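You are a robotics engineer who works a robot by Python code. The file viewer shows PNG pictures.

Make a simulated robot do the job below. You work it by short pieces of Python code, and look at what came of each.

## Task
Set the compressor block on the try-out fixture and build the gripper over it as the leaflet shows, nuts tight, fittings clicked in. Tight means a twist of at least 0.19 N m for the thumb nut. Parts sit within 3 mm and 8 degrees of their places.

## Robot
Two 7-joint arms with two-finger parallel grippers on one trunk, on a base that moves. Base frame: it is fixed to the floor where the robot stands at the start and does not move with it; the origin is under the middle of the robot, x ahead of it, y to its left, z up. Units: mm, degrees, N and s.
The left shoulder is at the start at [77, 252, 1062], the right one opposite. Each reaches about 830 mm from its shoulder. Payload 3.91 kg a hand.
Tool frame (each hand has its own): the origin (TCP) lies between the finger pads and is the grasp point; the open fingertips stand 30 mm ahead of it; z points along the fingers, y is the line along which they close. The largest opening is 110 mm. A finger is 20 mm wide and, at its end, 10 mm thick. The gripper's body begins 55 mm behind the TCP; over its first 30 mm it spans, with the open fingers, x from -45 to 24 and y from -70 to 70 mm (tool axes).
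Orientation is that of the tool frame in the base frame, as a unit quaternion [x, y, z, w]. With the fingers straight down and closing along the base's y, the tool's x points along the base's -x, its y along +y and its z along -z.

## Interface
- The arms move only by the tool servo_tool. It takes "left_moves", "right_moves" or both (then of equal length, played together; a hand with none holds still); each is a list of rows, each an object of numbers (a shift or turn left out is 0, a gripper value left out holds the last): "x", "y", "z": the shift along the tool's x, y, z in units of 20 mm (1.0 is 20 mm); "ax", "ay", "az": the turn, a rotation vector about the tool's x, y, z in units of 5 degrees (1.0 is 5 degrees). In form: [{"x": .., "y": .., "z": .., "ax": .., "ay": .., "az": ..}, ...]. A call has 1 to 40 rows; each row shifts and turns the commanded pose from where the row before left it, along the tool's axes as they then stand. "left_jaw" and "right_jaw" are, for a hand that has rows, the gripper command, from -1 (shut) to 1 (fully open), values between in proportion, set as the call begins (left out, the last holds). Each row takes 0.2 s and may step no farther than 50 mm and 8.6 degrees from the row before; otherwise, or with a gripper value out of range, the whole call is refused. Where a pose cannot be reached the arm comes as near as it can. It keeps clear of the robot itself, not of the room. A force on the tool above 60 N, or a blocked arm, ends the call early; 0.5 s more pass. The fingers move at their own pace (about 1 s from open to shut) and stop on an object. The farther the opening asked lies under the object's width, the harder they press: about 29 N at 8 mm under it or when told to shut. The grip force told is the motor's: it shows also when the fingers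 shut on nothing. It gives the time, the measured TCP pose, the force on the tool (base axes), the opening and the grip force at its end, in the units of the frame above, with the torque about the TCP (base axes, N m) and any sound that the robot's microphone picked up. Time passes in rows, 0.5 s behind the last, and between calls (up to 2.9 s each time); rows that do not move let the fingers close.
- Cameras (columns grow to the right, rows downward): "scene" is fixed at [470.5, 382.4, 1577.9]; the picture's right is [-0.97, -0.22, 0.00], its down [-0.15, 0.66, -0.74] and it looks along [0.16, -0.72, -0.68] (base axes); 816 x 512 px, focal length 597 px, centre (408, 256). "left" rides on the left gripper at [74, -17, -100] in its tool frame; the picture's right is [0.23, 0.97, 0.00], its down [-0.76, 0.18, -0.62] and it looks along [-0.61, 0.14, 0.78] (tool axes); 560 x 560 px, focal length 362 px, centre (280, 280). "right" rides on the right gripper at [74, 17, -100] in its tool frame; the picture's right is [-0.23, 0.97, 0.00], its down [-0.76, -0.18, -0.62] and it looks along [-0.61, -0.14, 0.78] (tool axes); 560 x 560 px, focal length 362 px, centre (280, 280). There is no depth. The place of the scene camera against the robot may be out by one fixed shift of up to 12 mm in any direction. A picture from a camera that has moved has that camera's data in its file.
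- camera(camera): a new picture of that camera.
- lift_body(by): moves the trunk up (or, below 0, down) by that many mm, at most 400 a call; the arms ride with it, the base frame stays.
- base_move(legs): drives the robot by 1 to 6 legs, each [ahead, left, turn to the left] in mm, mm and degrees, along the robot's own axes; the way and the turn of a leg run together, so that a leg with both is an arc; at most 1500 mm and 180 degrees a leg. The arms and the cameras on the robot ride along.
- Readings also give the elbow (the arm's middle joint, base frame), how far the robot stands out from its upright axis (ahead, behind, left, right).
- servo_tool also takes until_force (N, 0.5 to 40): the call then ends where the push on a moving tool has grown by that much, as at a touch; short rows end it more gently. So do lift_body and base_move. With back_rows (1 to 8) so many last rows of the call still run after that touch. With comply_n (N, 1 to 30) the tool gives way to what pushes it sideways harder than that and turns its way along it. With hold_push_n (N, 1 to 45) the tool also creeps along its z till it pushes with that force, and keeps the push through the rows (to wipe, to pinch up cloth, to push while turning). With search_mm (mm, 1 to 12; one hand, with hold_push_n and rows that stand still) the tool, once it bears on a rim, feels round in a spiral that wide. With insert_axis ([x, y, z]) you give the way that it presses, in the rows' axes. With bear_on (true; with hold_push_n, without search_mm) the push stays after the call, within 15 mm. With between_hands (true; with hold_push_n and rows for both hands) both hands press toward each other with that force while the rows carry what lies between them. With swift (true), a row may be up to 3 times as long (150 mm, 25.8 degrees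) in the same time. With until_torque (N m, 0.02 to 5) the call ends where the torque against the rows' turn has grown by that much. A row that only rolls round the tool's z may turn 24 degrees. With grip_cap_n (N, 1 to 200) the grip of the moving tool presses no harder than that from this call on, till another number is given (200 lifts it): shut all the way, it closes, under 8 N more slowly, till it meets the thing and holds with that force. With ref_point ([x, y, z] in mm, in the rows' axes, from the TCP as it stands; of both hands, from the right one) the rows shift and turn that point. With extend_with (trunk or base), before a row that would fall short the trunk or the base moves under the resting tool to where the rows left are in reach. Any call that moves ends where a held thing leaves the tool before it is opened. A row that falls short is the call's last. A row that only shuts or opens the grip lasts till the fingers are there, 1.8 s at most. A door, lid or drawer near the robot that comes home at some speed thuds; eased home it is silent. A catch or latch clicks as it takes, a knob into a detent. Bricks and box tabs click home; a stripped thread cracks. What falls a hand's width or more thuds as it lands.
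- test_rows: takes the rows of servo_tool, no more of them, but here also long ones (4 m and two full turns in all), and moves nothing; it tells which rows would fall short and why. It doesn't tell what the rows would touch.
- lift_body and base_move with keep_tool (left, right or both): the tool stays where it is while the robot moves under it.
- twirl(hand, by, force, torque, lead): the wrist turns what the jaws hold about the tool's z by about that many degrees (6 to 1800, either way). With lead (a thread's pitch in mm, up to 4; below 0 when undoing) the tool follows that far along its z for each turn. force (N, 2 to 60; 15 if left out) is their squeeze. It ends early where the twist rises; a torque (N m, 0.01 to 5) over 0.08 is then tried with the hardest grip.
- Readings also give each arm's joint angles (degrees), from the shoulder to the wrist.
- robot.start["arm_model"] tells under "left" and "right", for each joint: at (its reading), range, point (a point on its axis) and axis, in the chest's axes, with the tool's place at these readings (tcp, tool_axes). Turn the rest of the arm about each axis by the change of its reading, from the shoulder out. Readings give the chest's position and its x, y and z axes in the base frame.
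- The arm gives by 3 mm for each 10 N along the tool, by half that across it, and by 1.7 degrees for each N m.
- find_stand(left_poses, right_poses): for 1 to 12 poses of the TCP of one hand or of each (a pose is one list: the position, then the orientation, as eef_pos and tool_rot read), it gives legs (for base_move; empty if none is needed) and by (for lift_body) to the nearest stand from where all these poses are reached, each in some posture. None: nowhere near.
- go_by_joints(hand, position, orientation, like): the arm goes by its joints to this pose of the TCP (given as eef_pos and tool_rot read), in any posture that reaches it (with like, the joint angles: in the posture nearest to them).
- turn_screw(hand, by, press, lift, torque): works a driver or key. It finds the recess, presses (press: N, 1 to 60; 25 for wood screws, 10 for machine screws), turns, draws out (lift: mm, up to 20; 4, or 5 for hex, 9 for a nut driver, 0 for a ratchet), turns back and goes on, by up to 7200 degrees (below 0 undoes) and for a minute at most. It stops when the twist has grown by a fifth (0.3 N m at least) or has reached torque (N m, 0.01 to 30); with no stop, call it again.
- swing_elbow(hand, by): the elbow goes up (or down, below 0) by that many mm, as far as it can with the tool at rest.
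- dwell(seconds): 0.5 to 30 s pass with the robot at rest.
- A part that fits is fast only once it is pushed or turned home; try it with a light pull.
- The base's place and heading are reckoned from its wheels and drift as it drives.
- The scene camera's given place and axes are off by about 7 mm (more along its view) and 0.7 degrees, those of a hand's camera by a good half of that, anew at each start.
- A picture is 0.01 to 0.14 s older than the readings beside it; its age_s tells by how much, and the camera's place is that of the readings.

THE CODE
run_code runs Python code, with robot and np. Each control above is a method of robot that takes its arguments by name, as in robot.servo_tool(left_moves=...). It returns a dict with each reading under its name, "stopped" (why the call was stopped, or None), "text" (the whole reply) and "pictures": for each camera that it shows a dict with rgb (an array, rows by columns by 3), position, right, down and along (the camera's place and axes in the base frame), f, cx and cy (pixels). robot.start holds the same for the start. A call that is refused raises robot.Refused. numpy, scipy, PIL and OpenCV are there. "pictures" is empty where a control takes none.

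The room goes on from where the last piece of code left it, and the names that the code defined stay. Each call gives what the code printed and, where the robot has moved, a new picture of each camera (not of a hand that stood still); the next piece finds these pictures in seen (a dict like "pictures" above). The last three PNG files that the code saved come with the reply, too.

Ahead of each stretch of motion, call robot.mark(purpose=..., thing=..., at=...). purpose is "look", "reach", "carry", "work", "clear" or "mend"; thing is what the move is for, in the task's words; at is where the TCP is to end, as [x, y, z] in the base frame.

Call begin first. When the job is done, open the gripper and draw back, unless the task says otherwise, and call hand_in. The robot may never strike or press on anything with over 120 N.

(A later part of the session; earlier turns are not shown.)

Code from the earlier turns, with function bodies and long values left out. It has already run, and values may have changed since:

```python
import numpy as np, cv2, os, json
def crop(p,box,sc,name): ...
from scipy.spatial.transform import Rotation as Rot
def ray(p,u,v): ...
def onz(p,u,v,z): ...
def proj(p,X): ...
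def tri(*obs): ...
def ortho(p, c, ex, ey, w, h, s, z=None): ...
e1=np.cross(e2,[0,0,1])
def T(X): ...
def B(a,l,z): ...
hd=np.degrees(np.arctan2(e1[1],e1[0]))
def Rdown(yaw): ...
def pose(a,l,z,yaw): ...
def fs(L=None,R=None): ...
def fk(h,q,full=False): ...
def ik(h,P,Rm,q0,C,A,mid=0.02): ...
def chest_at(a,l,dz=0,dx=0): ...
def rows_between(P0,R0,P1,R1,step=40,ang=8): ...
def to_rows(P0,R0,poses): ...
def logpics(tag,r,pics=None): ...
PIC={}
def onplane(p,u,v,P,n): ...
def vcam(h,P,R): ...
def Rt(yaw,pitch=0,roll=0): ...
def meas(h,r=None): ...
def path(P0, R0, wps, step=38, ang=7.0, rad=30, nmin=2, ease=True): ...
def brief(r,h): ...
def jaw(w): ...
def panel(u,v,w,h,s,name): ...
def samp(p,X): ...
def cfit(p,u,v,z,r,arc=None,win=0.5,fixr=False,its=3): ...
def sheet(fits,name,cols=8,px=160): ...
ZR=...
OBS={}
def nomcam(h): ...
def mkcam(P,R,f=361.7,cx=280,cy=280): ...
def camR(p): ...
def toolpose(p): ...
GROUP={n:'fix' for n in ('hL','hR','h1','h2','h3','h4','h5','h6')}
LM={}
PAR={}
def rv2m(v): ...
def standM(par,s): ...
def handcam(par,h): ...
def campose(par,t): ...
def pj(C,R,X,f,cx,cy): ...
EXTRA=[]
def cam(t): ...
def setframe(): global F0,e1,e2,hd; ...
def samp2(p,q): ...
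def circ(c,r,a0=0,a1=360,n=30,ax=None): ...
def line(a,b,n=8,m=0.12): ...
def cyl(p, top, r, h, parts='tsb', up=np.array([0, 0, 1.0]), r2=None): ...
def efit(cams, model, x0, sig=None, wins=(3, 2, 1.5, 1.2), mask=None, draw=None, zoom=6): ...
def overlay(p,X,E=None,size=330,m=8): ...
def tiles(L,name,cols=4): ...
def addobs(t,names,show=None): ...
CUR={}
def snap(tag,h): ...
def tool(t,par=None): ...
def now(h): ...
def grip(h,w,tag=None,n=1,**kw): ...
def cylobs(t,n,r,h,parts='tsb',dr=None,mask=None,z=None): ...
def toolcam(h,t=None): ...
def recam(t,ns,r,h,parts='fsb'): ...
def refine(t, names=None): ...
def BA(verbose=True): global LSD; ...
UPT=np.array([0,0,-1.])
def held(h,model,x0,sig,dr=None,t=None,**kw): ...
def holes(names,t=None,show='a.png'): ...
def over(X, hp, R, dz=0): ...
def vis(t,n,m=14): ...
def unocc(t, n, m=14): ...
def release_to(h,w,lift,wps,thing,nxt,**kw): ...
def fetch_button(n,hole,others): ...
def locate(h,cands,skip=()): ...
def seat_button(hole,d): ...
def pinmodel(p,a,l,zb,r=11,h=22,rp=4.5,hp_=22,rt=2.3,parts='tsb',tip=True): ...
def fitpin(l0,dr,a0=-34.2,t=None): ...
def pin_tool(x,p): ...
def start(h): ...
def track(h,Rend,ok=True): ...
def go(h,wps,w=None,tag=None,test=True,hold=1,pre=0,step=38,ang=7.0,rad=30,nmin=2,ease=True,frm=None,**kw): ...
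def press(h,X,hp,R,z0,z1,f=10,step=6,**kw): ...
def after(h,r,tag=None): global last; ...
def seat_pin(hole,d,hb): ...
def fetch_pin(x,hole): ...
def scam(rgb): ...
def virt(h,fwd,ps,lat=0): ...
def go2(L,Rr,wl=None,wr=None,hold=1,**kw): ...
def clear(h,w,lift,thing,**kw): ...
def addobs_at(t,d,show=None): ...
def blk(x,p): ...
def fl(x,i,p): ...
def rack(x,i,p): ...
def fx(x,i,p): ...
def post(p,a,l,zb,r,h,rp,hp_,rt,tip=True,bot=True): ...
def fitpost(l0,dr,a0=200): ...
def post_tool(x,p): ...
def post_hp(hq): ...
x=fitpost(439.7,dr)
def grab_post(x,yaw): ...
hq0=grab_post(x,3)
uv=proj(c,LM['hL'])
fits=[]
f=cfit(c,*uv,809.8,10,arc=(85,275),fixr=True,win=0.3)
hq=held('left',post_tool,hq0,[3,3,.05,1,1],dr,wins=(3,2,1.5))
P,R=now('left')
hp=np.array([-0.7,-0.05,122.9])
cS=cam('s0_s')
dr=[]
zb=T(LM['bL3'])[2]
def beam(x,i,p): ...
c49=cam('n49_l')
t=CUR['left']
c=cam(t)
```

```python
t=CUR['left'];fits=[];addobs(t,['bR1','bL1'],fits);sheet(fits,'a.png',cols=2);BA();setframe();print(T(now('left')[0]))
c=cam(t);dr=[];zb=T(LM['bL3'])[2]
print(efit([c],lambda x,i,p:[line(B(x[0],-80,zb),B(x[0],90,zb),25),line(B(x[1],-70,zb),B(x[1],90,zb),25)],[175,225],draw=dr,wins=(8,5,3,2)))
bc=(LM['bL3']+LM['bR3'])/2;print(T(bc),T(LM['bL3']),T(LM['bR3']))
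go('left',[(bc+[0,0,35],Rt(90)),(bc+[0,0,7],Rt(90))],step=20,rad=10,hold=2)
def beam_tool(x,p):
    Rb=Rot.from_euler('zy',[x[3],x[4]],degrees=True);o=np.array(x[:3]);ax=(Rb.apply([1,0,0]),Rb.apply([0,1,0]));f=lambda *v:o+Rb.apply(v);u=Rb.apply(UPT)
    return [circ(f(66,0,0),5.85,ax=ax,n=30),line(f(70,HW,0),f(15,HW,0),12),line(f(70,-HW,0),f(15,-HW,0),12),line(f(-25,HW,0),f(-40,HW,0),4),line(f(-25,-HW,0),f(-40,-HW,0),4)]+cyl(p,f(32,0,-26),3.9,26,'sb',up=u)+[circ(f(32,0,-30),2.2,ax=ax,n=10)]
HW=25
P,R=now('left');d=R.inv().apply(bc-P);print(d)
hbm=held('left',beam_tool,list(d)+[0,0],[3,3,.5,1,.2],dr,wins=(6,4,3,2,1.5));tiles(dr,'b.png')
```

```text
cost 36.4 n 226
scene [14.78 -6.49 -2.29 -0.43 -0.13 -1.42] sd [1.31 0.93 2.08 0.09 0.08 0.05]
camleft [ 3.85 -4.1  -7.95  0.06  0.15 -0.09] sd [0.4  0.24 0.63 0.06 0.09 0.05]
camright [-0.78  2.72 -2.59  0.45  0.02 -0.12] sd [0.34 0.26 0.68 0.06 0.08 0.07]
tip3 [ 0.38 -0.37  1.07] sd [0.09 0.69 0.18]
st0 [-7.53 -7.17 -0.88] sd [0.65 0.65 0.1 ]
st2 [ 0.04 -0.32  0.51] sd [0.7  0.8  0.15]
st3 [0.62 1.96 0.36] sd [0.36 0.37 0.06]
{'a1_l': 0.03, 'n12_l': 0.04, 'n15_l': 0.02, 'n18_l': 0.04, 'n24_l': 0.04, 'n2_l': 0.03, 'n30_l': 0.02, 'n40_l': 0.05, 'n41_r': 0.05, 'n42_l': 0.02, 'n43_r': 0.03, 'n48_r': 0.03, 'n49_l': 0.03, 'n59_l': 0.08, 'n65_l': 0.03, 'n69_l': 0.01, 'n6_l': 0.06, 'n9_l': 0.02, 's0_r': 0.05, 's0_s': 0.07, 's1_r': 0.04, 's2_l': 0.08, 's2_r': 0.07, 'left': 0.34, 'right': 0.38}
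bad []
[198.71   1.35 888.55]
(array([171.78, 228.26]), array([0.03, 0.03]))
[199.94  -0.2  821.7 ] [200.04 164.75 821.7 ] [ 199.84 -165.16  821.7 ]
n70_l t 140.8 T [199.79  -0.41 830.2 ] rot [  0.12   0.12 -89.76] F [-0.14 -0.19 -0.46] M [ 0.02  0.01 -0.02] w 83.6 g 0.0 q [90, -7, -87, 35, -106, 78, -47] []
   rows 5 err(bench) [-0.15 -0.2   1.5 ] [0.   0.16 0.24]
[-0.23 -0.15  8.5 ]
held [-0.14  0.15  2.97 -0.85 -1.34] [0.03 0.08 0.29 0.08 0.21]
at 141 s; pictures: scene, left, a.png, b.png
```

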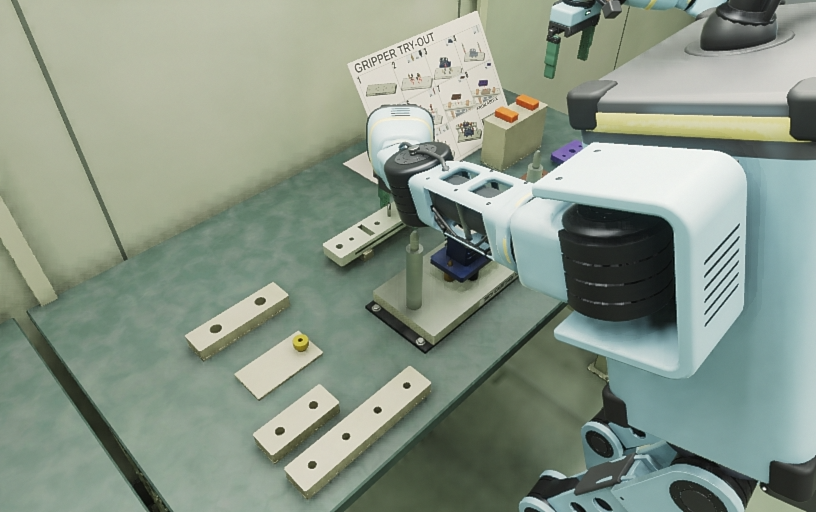

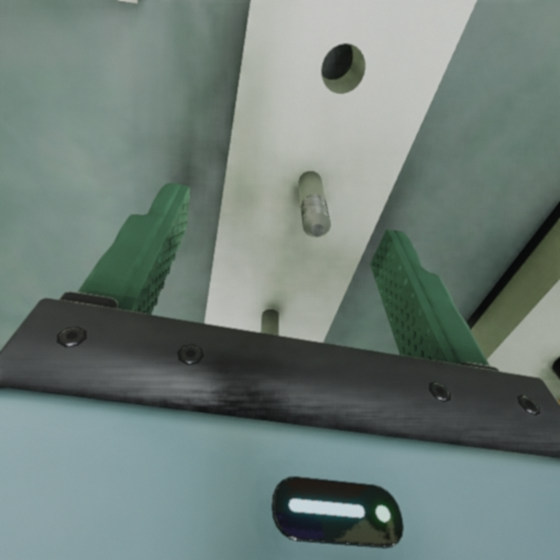

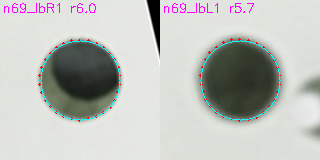

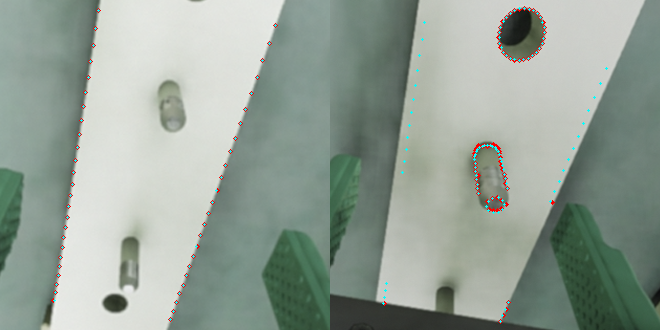

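```python
HW=28.15
def beam_tool(x,p):
    Rb=Rot.from_euler('zy',[x[3],x[4]],degrees=True);o=np.array(x[:3]);ax=(Rb.apply([1,0,0]),Rb.apply([0,1,0]));f=lambda *v:o+Rb.apply(v);u=Rb.apply(UPT)
    return [circ(f(66,0,0),6.0,ax=ax,n=30),line(f(70,HW,0),f(20,HW,0),14),line(f(76,-HW,0),f(20,-HW,0),14)]+cyl(p,f(32,0,-26),4.0,26,'sb',up=u)+cyl(p,f(-32,0,-6),4.0,6,'b',up=u)
dr=[];hbm0=held('left',beam_tool,list(d)+[0,0],[3,3,.5,1,.2],dr,wins=(4,3,2,1.5))
r=grip('left',0);assert 53<r['left_width']<58
robot.mark(purpose="carry",thing="beam",at=list(B(0,0,972)))
P,R=start('left')
go('left',[(P+[0,0,70],R),(B(130,0,1020),R)],step=25,hold=2,rad=50)
hbm=held('left',beam_tool,hbm0,[3,3,2,1,2],dr,wins=(4,3,2,1.5));tiles(dr,'b.png')
```

```text
held [-0.72  0.17  8.18 -0.26 -0.23] [0.03 0.04 0.06 0.05 0.07]
n71_l t 141.9 T [199.68  -0.31 830.15] rot [  0.13   0.11 -89.76] F [-0.15 -0.42  0.22] M [-0.14 -0.44  0.17] w 55.4 g 28.7 q [90, -7, -87, 36, -106, 78, -47] []
n72_l t 144.6 T [ 132.31   -1.86 1019.41] rot [  0.     0.12 -89.82] F [ -0.45   0.08 -11.08] M [-0.01 -0.03 -0.01] w 55.4 g 28.9 q [104, 8, -80, 76, -98, 98, -23] []
   rows 13 err(bench) [ 2.31 -1.86 -0.59] [-0.08  0.05  0.14]
held [-0.53 -0.07  8.15 -0.22 -0.21] [0.03 0.05 0.07 0.05 0.08]
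at 145 s; pictures: scene, left, b.png
```

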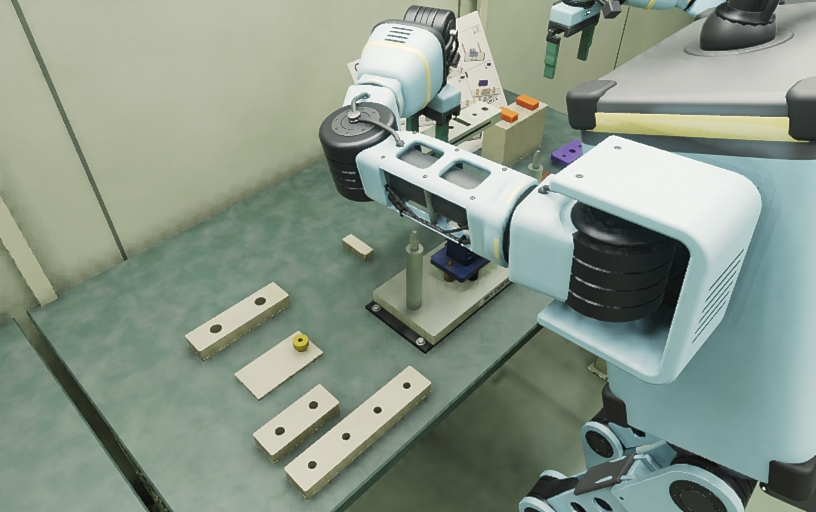

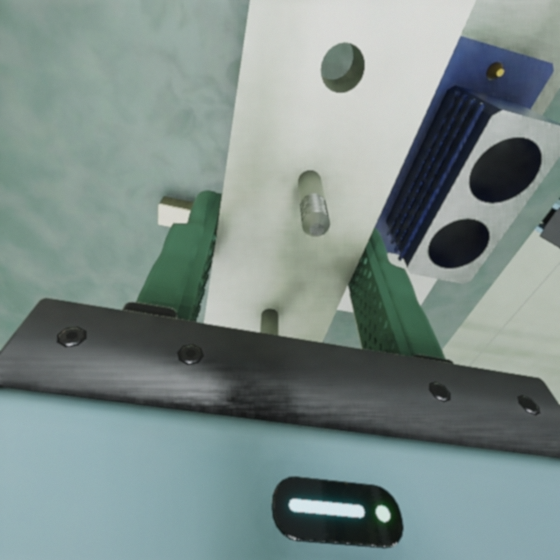

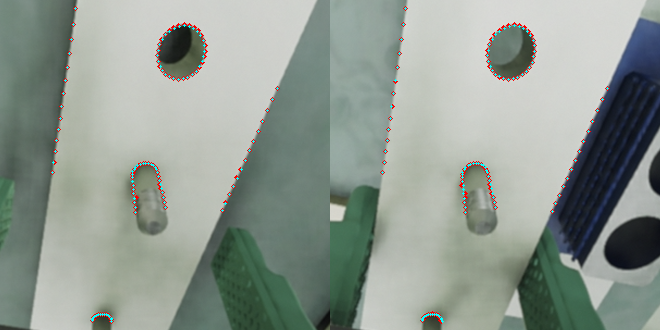

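```python
c=cam(CUR['left']);dr=[]
x,sd=efit([c],lambda x,i,p:[circ(B(x[0],x[1]-27,x[2]),20.5,n=40),circ(B(x[0],x[1]+27,x[2]),20.5,n=40),circ(B(x[0],x[1]-72,850.7),2.2,n=12)],[0,0,913],draw=dr,wins=(4,3,2,1.5));print('block top',x,sd)
Rb=Rot.from_euler('zy',[hbm[3],hbm[4]],degrees=True);hp=hbm[:3]+Rb.apply([0,0,24]);Rk=Rt(90)*Rb.inv();X=B(0,0,939.5)
go('left',[(over(X,hp,Rk,48)+e1*15,Rk),(over(X,hp,Rk,42),Rk)],step=25,rad=15,hold=3)
P,R=now('left');print('holes',[T(P+R.apply(hp+Rb.apply([s*165,0,0]))) for s in(1,-1)])
tiles(dr,'a.png')
s=robot.camera(camera='scene')['pictures']['scene'];crop(s,(370,130,570,330),5,'b.png')
```

```text
block top [  0.14  -0.12 913.07] [0.08 0.05 0.12]
n73_l t 146.7 T [  -2.15    1.68 1014.04] rot [  0.05   0.11 -89.76] F [ -0.05  -0.15 -11.1 ] M [-0.04  0.01  0.  ] w 55.4 g 29.6 q [102, 14, -82, 108, -95, 98, 2] []
   rows 10 err(bench) [-2.08  2.18  0.39] [-0.04 -0.1   0.02]
holes [array([  -2.16, -162.77,  981.6 ]), array([ -2.05, 167.23, 982.18])]
at 147 s; pictures: scene, left, a.png, b.png
```

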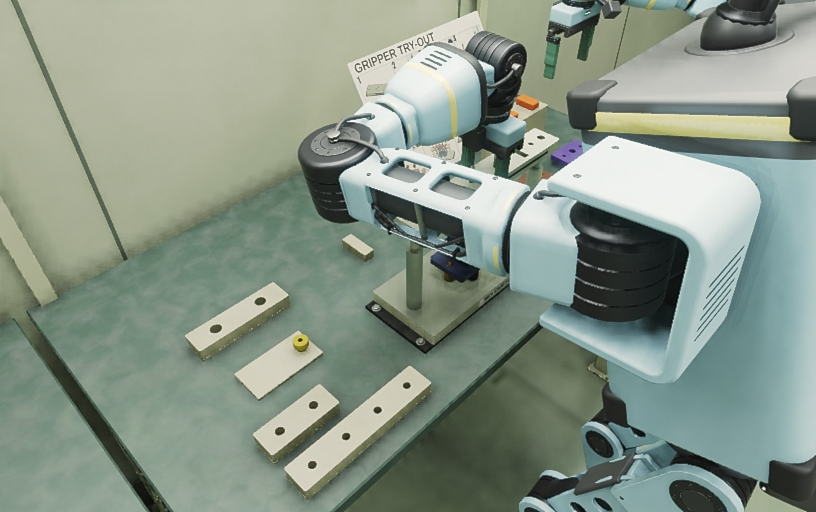

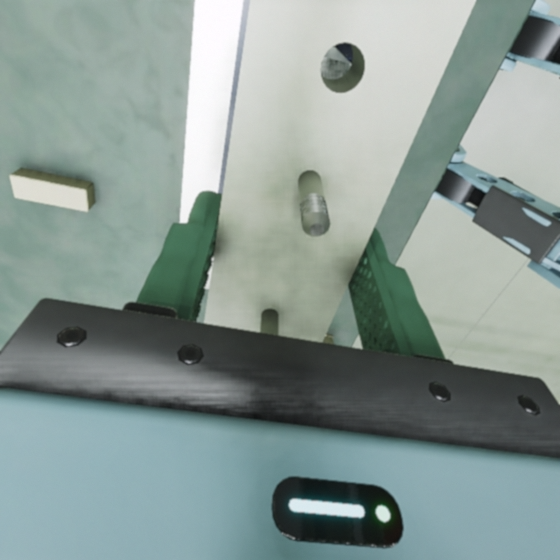

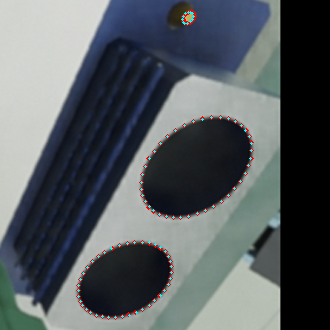

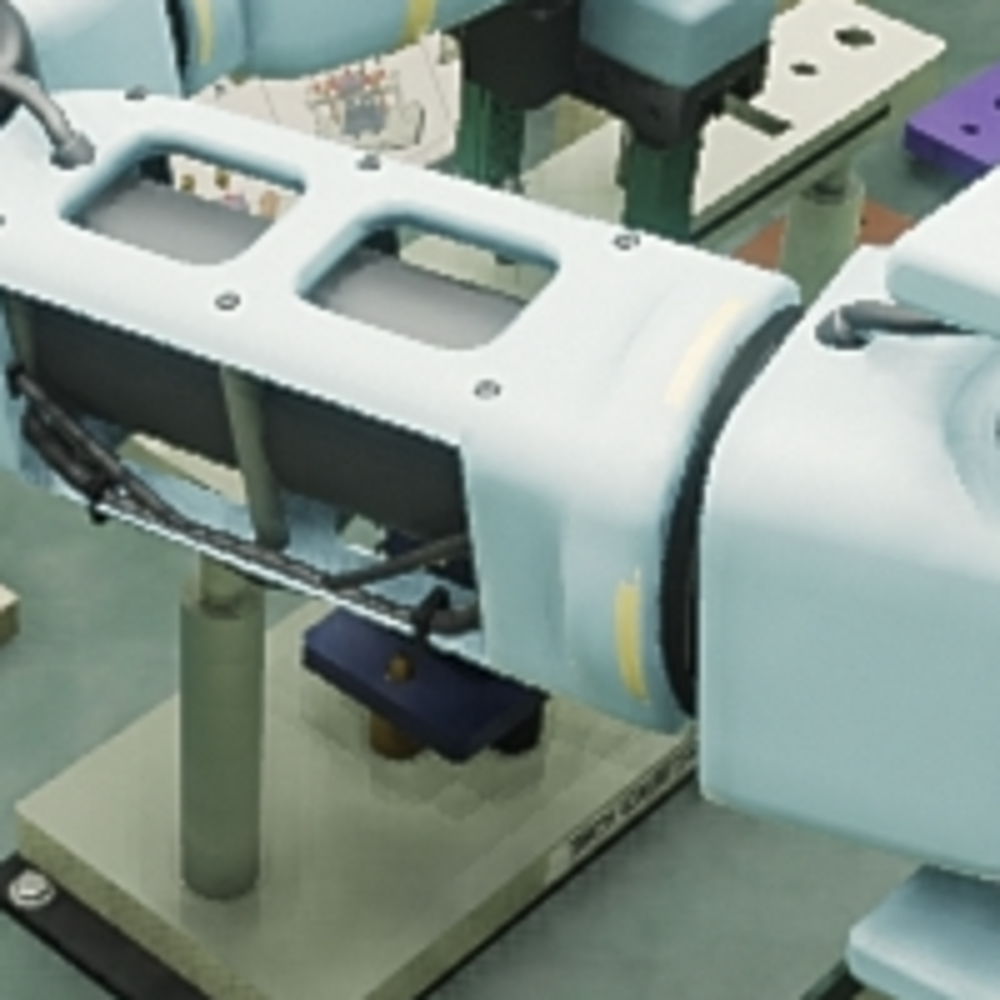

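```python
q=scam(s['rgb']);zt=(P+R.apply(hbm[:3]))[2]
f=cfit(q,540.6,137.4,zt,7);print(T(f['c']),f['r'])
assert np.linalg.norm(T(f['c'])[:2]-[-2.1,-162.8])<2.5
r=press('left',X,hp,Rk,38,-6,f=16,step=5.5)
P,R=now('left');print('holes',[T(P+R.apply(hp+Rb.apply([s_*165,0,0]))) for s_ in(1,-1)])
```

```text
[  -2.25 -163.03 1005.89] 6.575685521059765
n74_l t 149.1 T [  0.32  -0.51 970.14] rot [  0.03   0.14 -89.72] F [-1.6   3.73  0.1 ] M [ 0.06  0.07 -0.02] w 55.4 g 29.1 q [98, 14, -86, 106, -100, 95, 1] []
   held point off target [ 0.35  0.04 -1.5 ]
holes [array([   0.18, -164.96,  937.7 ]), array([  0.51, 165.04, 938.29])]
at 149 s; pictures: scene, left
```

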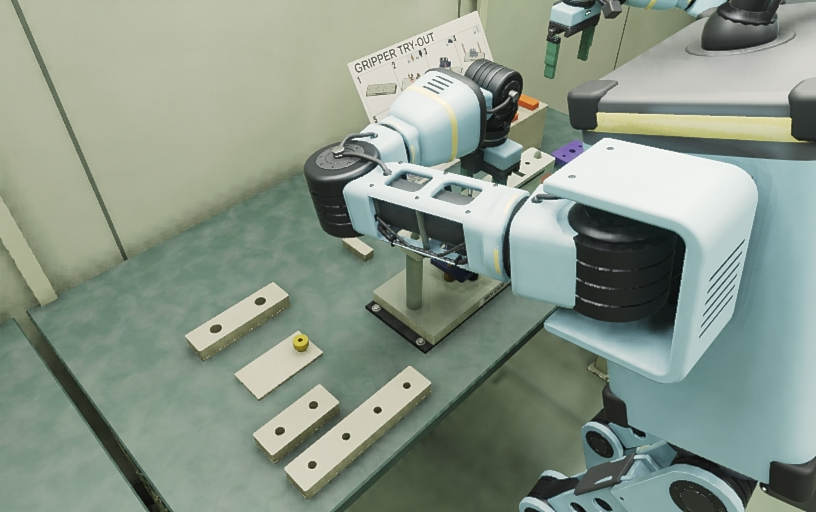

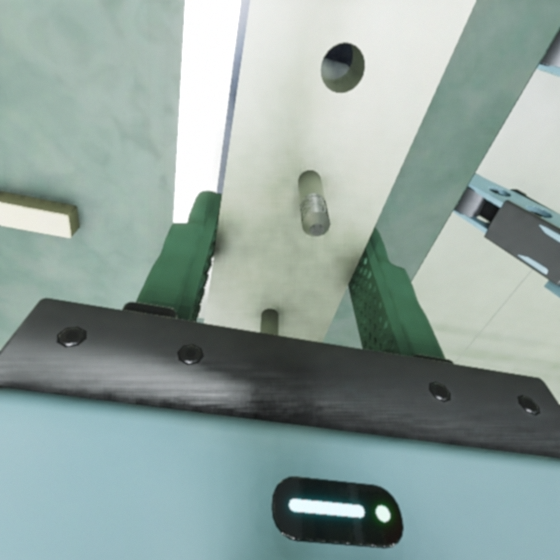

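```python
def rect(c,hx,hy,yaw=0,n=8,sides='nflr',m=0.2):
    R=Rot.from_euler('z',hd+yaw,degrees=True);f=lambda a,b:c+R.apply([a,b,0]);o=[]
    if 'n' in sides:o.append(line(f(-hx,-hy),f(-hx,hy),n,m))
    if 'f' in sides:o.append(line(f(hx,-hy),f(hx,hy),n,m))
    if 'l' in sides:o.append(line(f(-hx,hy),f(hx,hy),n,m))
    if 'r' in sides:o.append(line(f(-hx,-hy),f(hx,-hy),n,m))
    return o
cs=[cam('n43_r'),cam('n41_r'),cam('n48_r'),cam('s0_s')];dr=[];JW={}
for n,uvs in (('j1',((326,110),(349.5,266),(347,246),(506.5,112))),('j2',((214,137),(264,280),(257,261),(527.5,100)))):
    X0=T(tri(*[(c,*uv) for c,uv in zip(cs,uvs)])[0])
    x,sd=efit(cs,lambda x,i,p:rect(B(*x[:3]),x[3],x[4],x[5])+rect(B(x[0],x[1],x[2]-x[6]),x[3],x[4],x[5],sides='n'),list(X0)+[25,11,0,14],draw=dr,wins=(4,3,2,1.5,1.2));print(n,X0,x,sd);JW[n]=x
x,sd=efit([cam('n49_l'),cam('s2_l'),cam('s0_s')],lambda x,i,p:rect(B(x[0],x[1],821.7),x[2],x[3]),[200,98,20,5.5],draw=dr,wins=(3,2,1.5,1.2));print('slot',x,sd)
tiles(dr,'a.png')
```

```text
j1 [ 200.46 -340.56  910.62] [ 200.38 -339.23  911.37   25.57   11.94   -0.21   13.37] [0.13 0.05 0.23 0.07 0.05 0.25 0.17]
j2 [ 200.02 -420.05  910.07] [ 199.38 -418.86  912.14   25.14   14.07   -0.22   13.48] [0.1  0.09 0.17 0.06 0.08 0.3  0.17]
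slot [200.01  95.77  19.92   5.79] [0.06 0.06 0.06 0.06]
at 149 s; pictures: a.png
```

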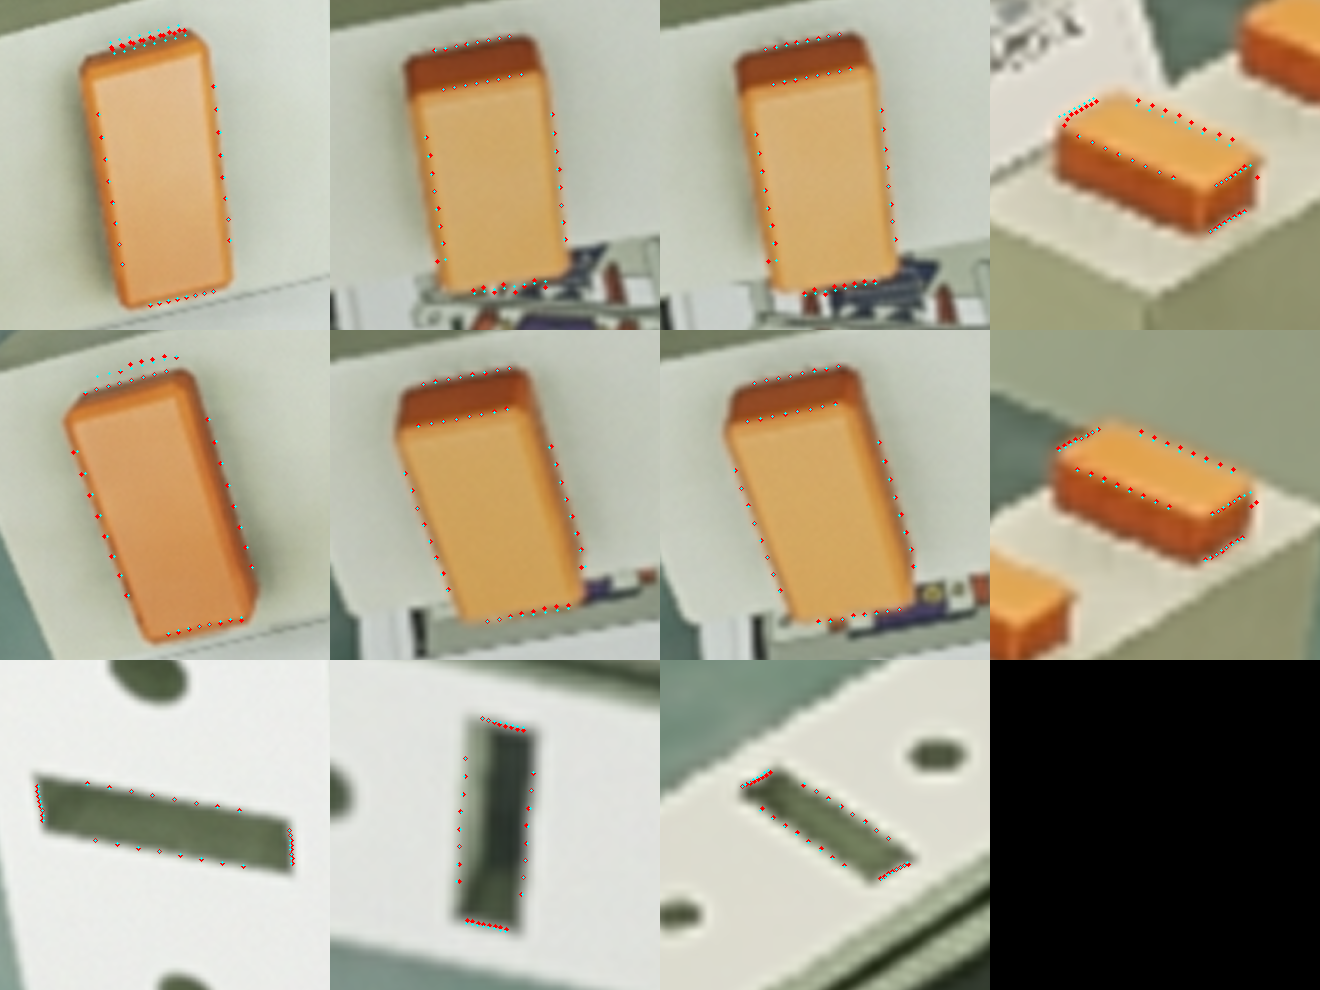

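```python
P,R=start('left');robot.mark(purpose="clear",thing="beam",at=list(P+[0,0,70]))
grip('left',80)
go('left',[(now('left')[0]+[0,0,75],R)],hold=0,step=30)
beamview=CUR['left']
robot.mark(purpose="reach",thing="jaw",at=list(B(200,-340,931)))
go2([(B(60,300,1045),Rt(15)),(B(78,356,900),Rt(0))],[(B(200,-340,968),Rt(0))],wl=50,wr=50,hold=2,rad=70)
```

```text
n75_l t 150.7 T [  0.51  -0.39 970.13] rot [  0.02   0.17 -89.72] F [-0.27  0.14 -2.26] M [0.01 0.01 0.03] w 79.6 g 0.1 q [98, 14, -86, 106, -100, 95, 1] []
n76_l t 151.6 T [   1.6    -2.3  1041.25] rot [  0.09   0.15 -89.75] F [ 0.91 -0.12  0.1 ] M [0.01 0.02 0.  ] w 79.6 g 0.0 q [104, 13, -80, 106, -92, 100, 2] []
   rows 3 err(bench) [ 1.09 -1.91 -3.88] [-0.04 -0.05  0.03]
n77_l t 155.7 T [ 78.14 354.9  900.08] rot [-0.08 -0.03 -0.03] F [ 0.23  0.11 -0.21] M [ 0.    0.   -0.03] w 49.9 g 0.0 q [88, 61, -81, 102, -102, 83, -139] []
   err [ 0.14 -1.1   0.08]
n78_r t 155.7 T [ 198.36 -340.56  968.53] rot [-0.05 -0.21  0.19] F [-0.03 -0.06 -0.21] M [-0.02 -0.   -0.01] w 50.2 g 0.0 q [94, 43, -69, 73, -104, 95, -153] []
   err [-1.64 -0.56  0.53]
at 156 s; pictures: scene, right, left
```

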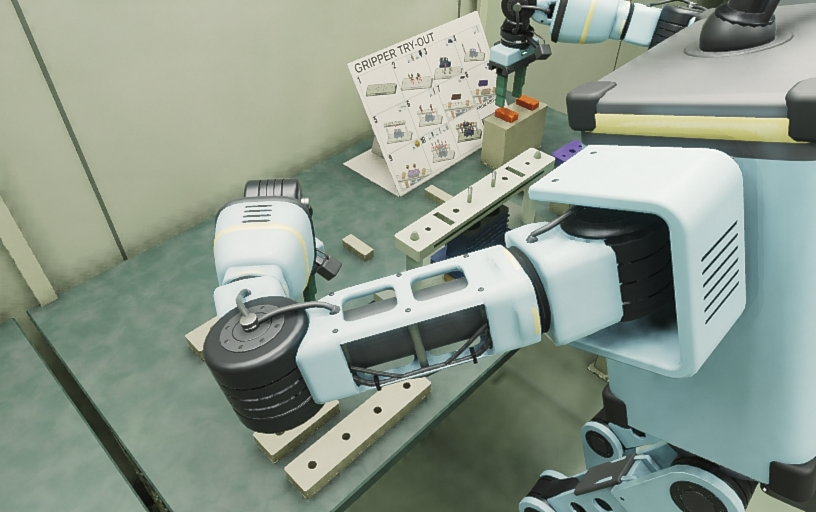

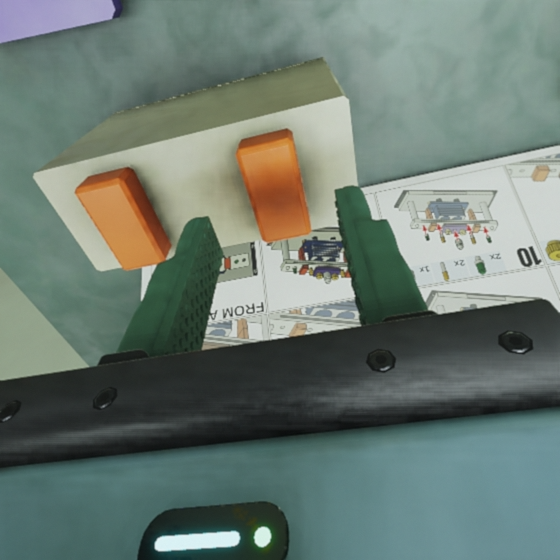

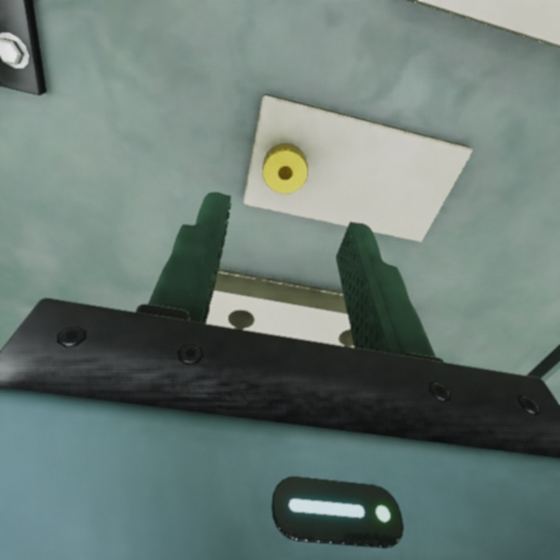

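```python
def scene_snap(tag):
    ps=[robot.camera(camera='scene')['pictures']['scene'] for i in range(4)];p=dict(ps[0]);p['rgb']=np.mean([q['rgb'].astype(float) for q in ps],0).round().astype(np.uint8);p.update(cam='scene',stand=1);PIC[tag+'_s']=p;return cam(tag+'_s')
scene_snap('bm')
for n,l,r_ in(('cL2',134,4.5),('cL1',66,5.9),('cR1',-66,5.9),('cR2',-134,4.5)): LM[n]=B(0,l,962);ZR[n]=(962,r_);GROUP[n]='beam2'
fits=[];addobs('bm_s',['cL2','cL1','cR1','cR2'],fits);addobs(beamview,['cR1'],fits)
ZR['nL']=(808,3.7);addobs('n77_l',['nL'],fits);sheet(fits,'a.png',cols=6)
for _,_,f in fits: print(T(f['c']),f['r'])
crop(PIC['n78_r'],(160,110,400,290),6,'b.png')
tc=toolcam('right');tp=PAR['tip3'];print([proj(tc,[sx*(9+tp[0]),(25.1+tp[2])*sy,30+tp[1]]).round(1).tolist() for sy in(-1,1) for sx in(1,-1)])
```

```text
[  0.54 133.35 962.  ] 4.511460865198158
[  0.37  65.14 962.  ] 5.166589754390488
[ -0.04 -66.91 962.  ] 5.062094984602685
[   0.46 -135.31  962.  ] 3.9122594490158242
[  0.98 -67.46 962.  ] 6.006193954321059
[ 78.01 354.91 809.01] 4.029495993774051
[[208.2, 216.3], [222.8, 253.1], [335.1, 189.8], [341.0, 230.4]]
at 156 s; pictures: a.png, b.png
```

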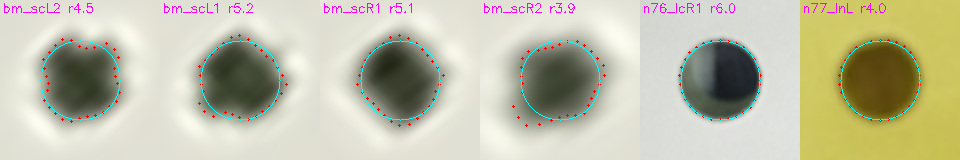

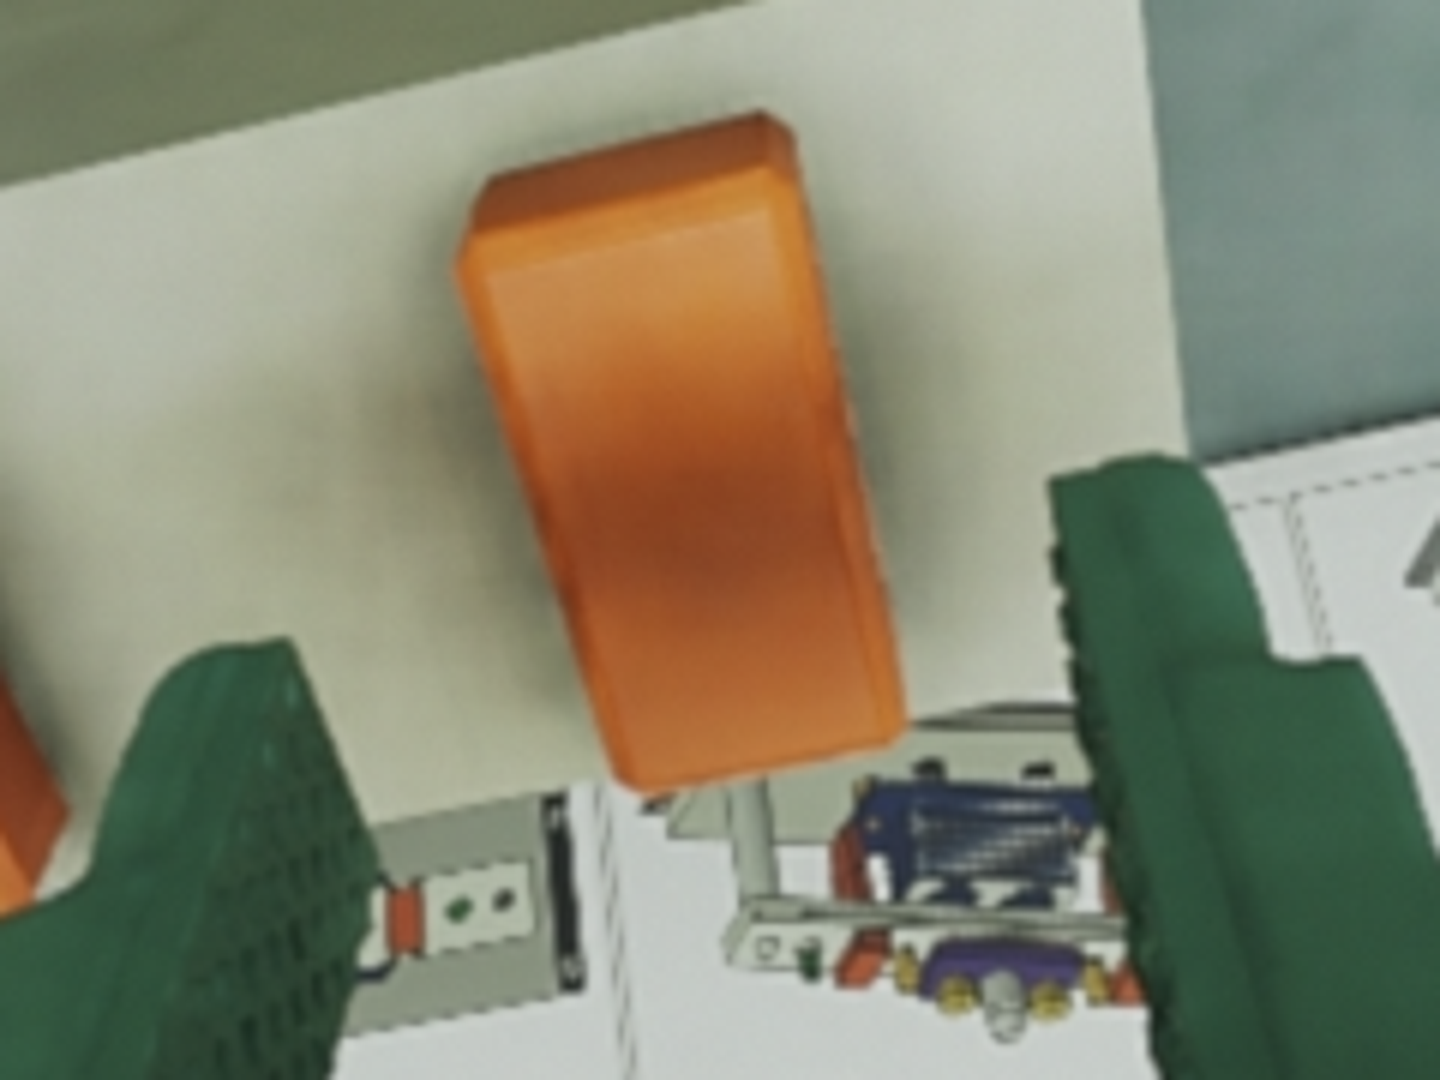

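```python
EXTRA.append(lambda par,L:np.array([np.linalg.norm(L[a]-L[b])-d_ for a,b,d_ in(('cL2','cR2',268),('cL1','cR1',132),('cL2','cL1',68))])/0.15)
EXTRA.append(lambda par,L:np.r_[((L['cL2']+L['cR2'])/2-(L['cL1']+L['cR1'])/2)[:2]/0.1,((L['cL2']-L['cR2'])/268-(L['cL1']-L['cR1'])/132)[:2]/0.001,((L['cL2']+L['cR2'])/2-(L['hL']+L['hR'])/2)[:2]/0.5])
for k in [k for k in OBS if k[0] in('n9_l','n15_l','n24_l')]: OBS.pop(k)
BA();setframe()
for n in('cL2','cL1','cR1','cR2','nL'):print(n,T(LM[n]))
def jawhead(f,hx=26,hy=13,h=14,full=True):
    m=[line(f(-hx,-hy,-h),f(-hx,hy,-h),8,.2),line(f(-hx,-hy,-2),f(-hx,hy,-2),8,.2),line(f(hx-2,-hy,0),f(hx-2,hy,0),8,.25)]
    for s_ in(1,-1): m.append(line(f(-hx,s_*hy,-2),f(hx if full else -8,s_*hy,-2),10,.1))
    return m
def jw(x):
    R=Rot.from_euler('z',hd+x[3],degrees=True);o=B(*x[:3]);return lambda *v:o+R.apply(v)
dr=[];x,sd=efit([cam('n78_r'),cam('n48_r')],lambda x,i,p:jawhead(jw(x),*x[4:]),[200,-340,912,0,26,13,14],draw=dr,wins=(4,3,2,1.5,1.2));print(x,sd);JD=x[4:];JZ=x[2]
x,sd=efit([cam('n78_r')],lambda x,i,p:jawhead(jw(x),*JD),x[:4],sig=[3,3,.3,2],draw=dr);print(x,sd);tiles(dr,'a.png')
```

```text
cost 36.2 n 231
scene [14.61 -6.36 -2.75 -0.44 -0.13 -1.4 ] sd [1.28 0.95 2.02 0.09 0.07 0.06]
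camleft [ 3.63 -4.02 -7.93  0.09  0.16 -0.11] sd [0.38 0.24 0.66 0.06 0.09 0.05]
camright [-0.92  2.67 -2.54  0.46  0.   -0.14] sd [0.33 0.26 0.72 0.06 0.08 0.07]
tip3 [ 0.35 -0.63  0.96] sd [0.09 0.71 0.17]
st0 [-7.67 -7.18 -0.88] sd [0.66 0.66 0.1 ]
st2 [ 0.   -0.26  0.53] sd [0.7  0.8  0.15]
st3 [0.63 2.11 0.36] sd [0.31 0.34 0.05]
{'a1_l': 0.03, 'bm_s': 0.09, 'n12_l': 0.04, 'n18_l': 0.04, 'n2_l': 0.03, 'n30_l': 0.02, 'n40_l': 0.05, 'n41_r': 0.05, 'n42_l': 0.02, 'n43_r': 0.03, 'n48_r': 0.03, 'n49_l': 0.03, 'n59_l': 0.07, 'n65_l': 0.03, 'n69_l': 0.02, 'n6_l': 0.06, 'n76_l': 0.03, 'n77_l': 0.0, 's0_r': 0.05, 's0_s': 0.07, 's1_r': 0.05, 's2_l': 0.08, 's2_r': 0.07, 'left': 0.35, 'right': 0.41}
bad []
cL2 [  0.33 133.38 961.96]
cL1 [  0.26  65.36 961.96]
cR1 [  0.13 -66.66 961.96]
cR2 [   0.06 -134.65  961.97]
nL [ 78.23 355.03 808.81]
[ 198.05 -340.26  915.95   -0.09   24.83   12.87   15.56] [0.12 0.04 0.24 0.15 0.05 0.04 0.18]
[ 198.06 -340.23  915.85   -0.1 ] [0.07 0.05 0.17 0.17]
at 156 s; pictures: a.png
```

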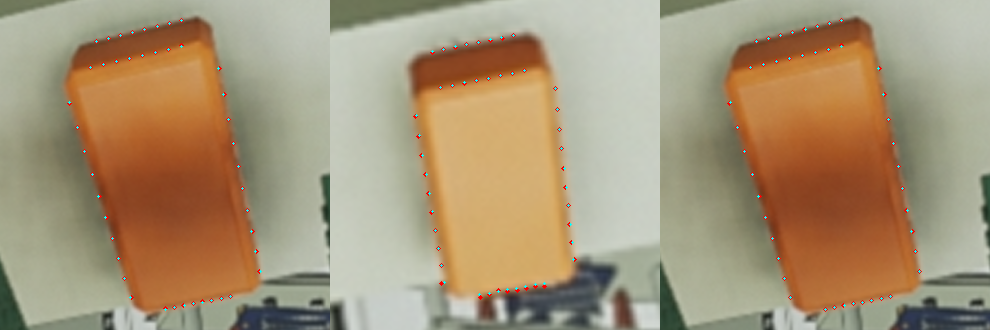

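```python
dr=[];x,sd=efit([cam('n43_r'),cam('n48_r'),cam('n41_r'),cam('s0_s')],lambda x,i,p:(lambda m:m if i in(1,2) else (m[2:] if i==0 else [m[0],m[2],m[3]]))(jawhead(jw(x),*x[4:])),[200,-340,913,0,25,13,15],draw=dr,wins=(3,2,1.5,1.2));print(x,sd);JD=x[4:];JZ=x[2]
def fitjaw(l0,dr,full=True):
    x,sd=efit([cam(CUR['right'])],lambda x,i,p:jawhead(jw(x),*JD,full=full),[200,l0,JZ,0],sig=[3,3,.3,2],draw=dr,wins=(5,3,2,1.5));print('jaw',x,sd);return x
x=fitjaw(-340,dr);tiles(dr,'a.png',5)
zt=JZ-JD[2]+33
go('right',[(B(x[0],x[1],zt+18),Rt(0)),(B(x[0],x[1],zt),Rt(0))],step=14,rad=6,hold=2)
dr=[];x=fitjaw(-340,dr);tiles(dr,'b.png');P,R=now('right');d=R.inv().apply(B(*x[:3])-P);print(d)
```

```text
[ 201.33 -340.33  912.67   -0.12   26.12   13.09   15.44] [0.17 0.05 0.31 0.2  0.07 0.05 0.17]
jaw [ 200.33 -340.68  912.42   -0.11] [0.11 0.06 0.35 0.2 ]
n79_r t 156.8 T [ 200.03 -341.62  930.9 ] rot [ 0.   -0.07 -0.28] F [ 0.5  -0.16 -0.06] M [-0.01 -0.01  0.04] w 50.2 g 0.1 q [90, 42, -70, 70, -106, 91, -154] []
   rows 5 err(bench) [-0.3  -0.93  0.67] [ 0.   -0.07 -0.28]
jaw [ 199.82 -341.    912.55    0.05] [0.1  0.06 0.25 0.17]
[ 0.23  0.62 18.34]
at 157 s; pictures: scene, right, a.png, b.png
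```

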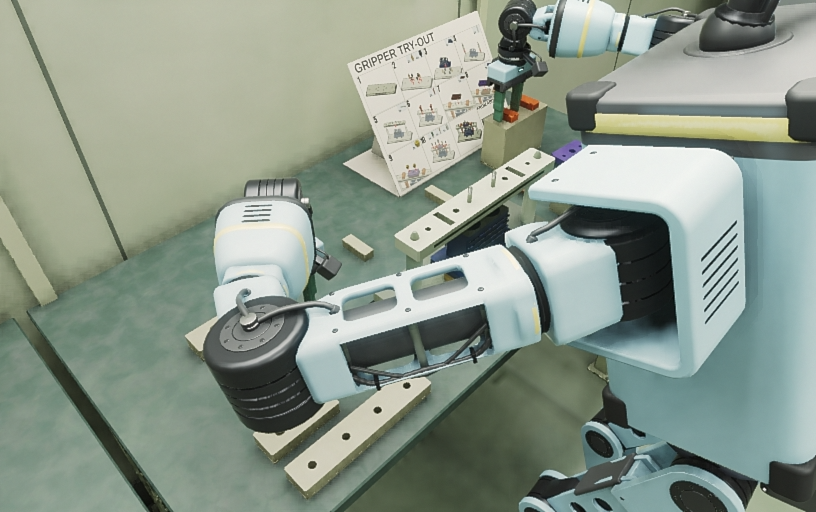

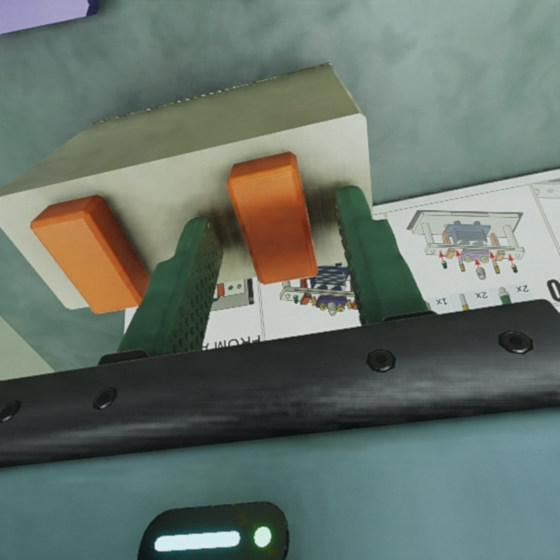

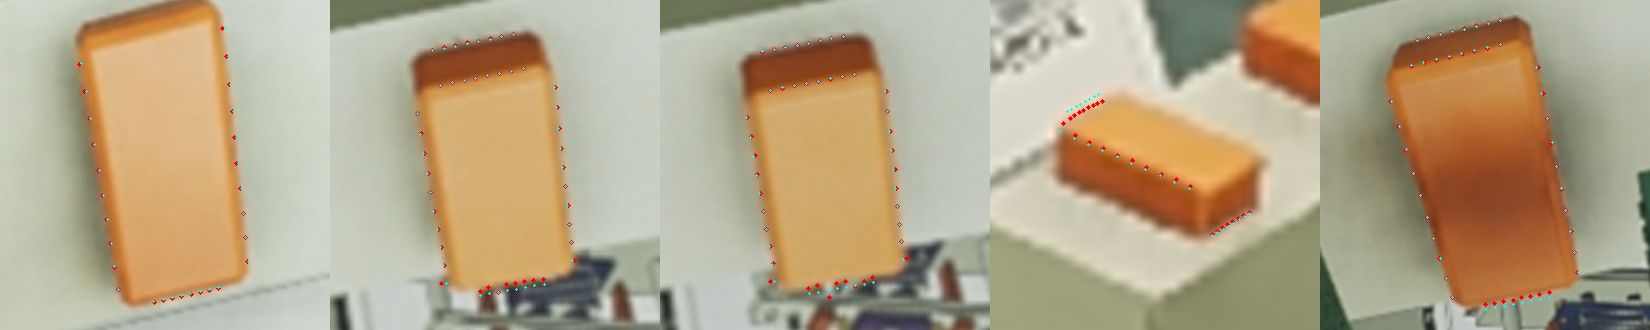

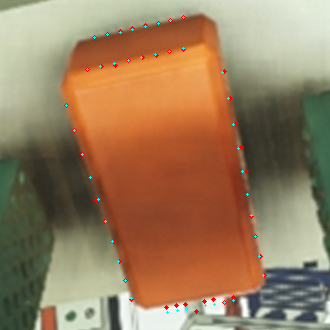

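```python
r=grip('right',0);assert 24<r['right_width']<27.5
robot.mark(purpose="carry",thing="jaw",at=list(B(0,96,996)))
P,R=start('right')
go('right',[(P+[0,0,140],R)],step=18,hold=2)
crop(PIC[CUR['right']],(200,70,360,300),4,'a.png')
s=robot.camera(camera='scene')['pictures']['scene'];crop(s,(450,20,590,160),6,'b.png')
```

```text
n80_r t 157.6 T [ 200.09 -341.34  931.5 ] rot [-0.01 -0.07 -0.26] F [0.1  0.38 0.  ] M [-0.01 -0.02  0.01] w 25.4 g 28.9 q [90, 42, -70, 71, -106, 91, -154] []
n81_r t 160.1 T [ 200.21 -340.74 1072.5 ] rot [-0.07 -0.09 -0.25] F [-0.6   0.15 -1.33] M [ 0.01  0.04 -0.02] w 25.4 g 28.8 q [105, 42, -71, 71, -98, 104, -153] []
   rows 12 err(bench) [0.12 0.6  1.  ] [-0.07 -0.06 -0.16]
at 160 s; pictures: scene, right, a.png, b.png
```

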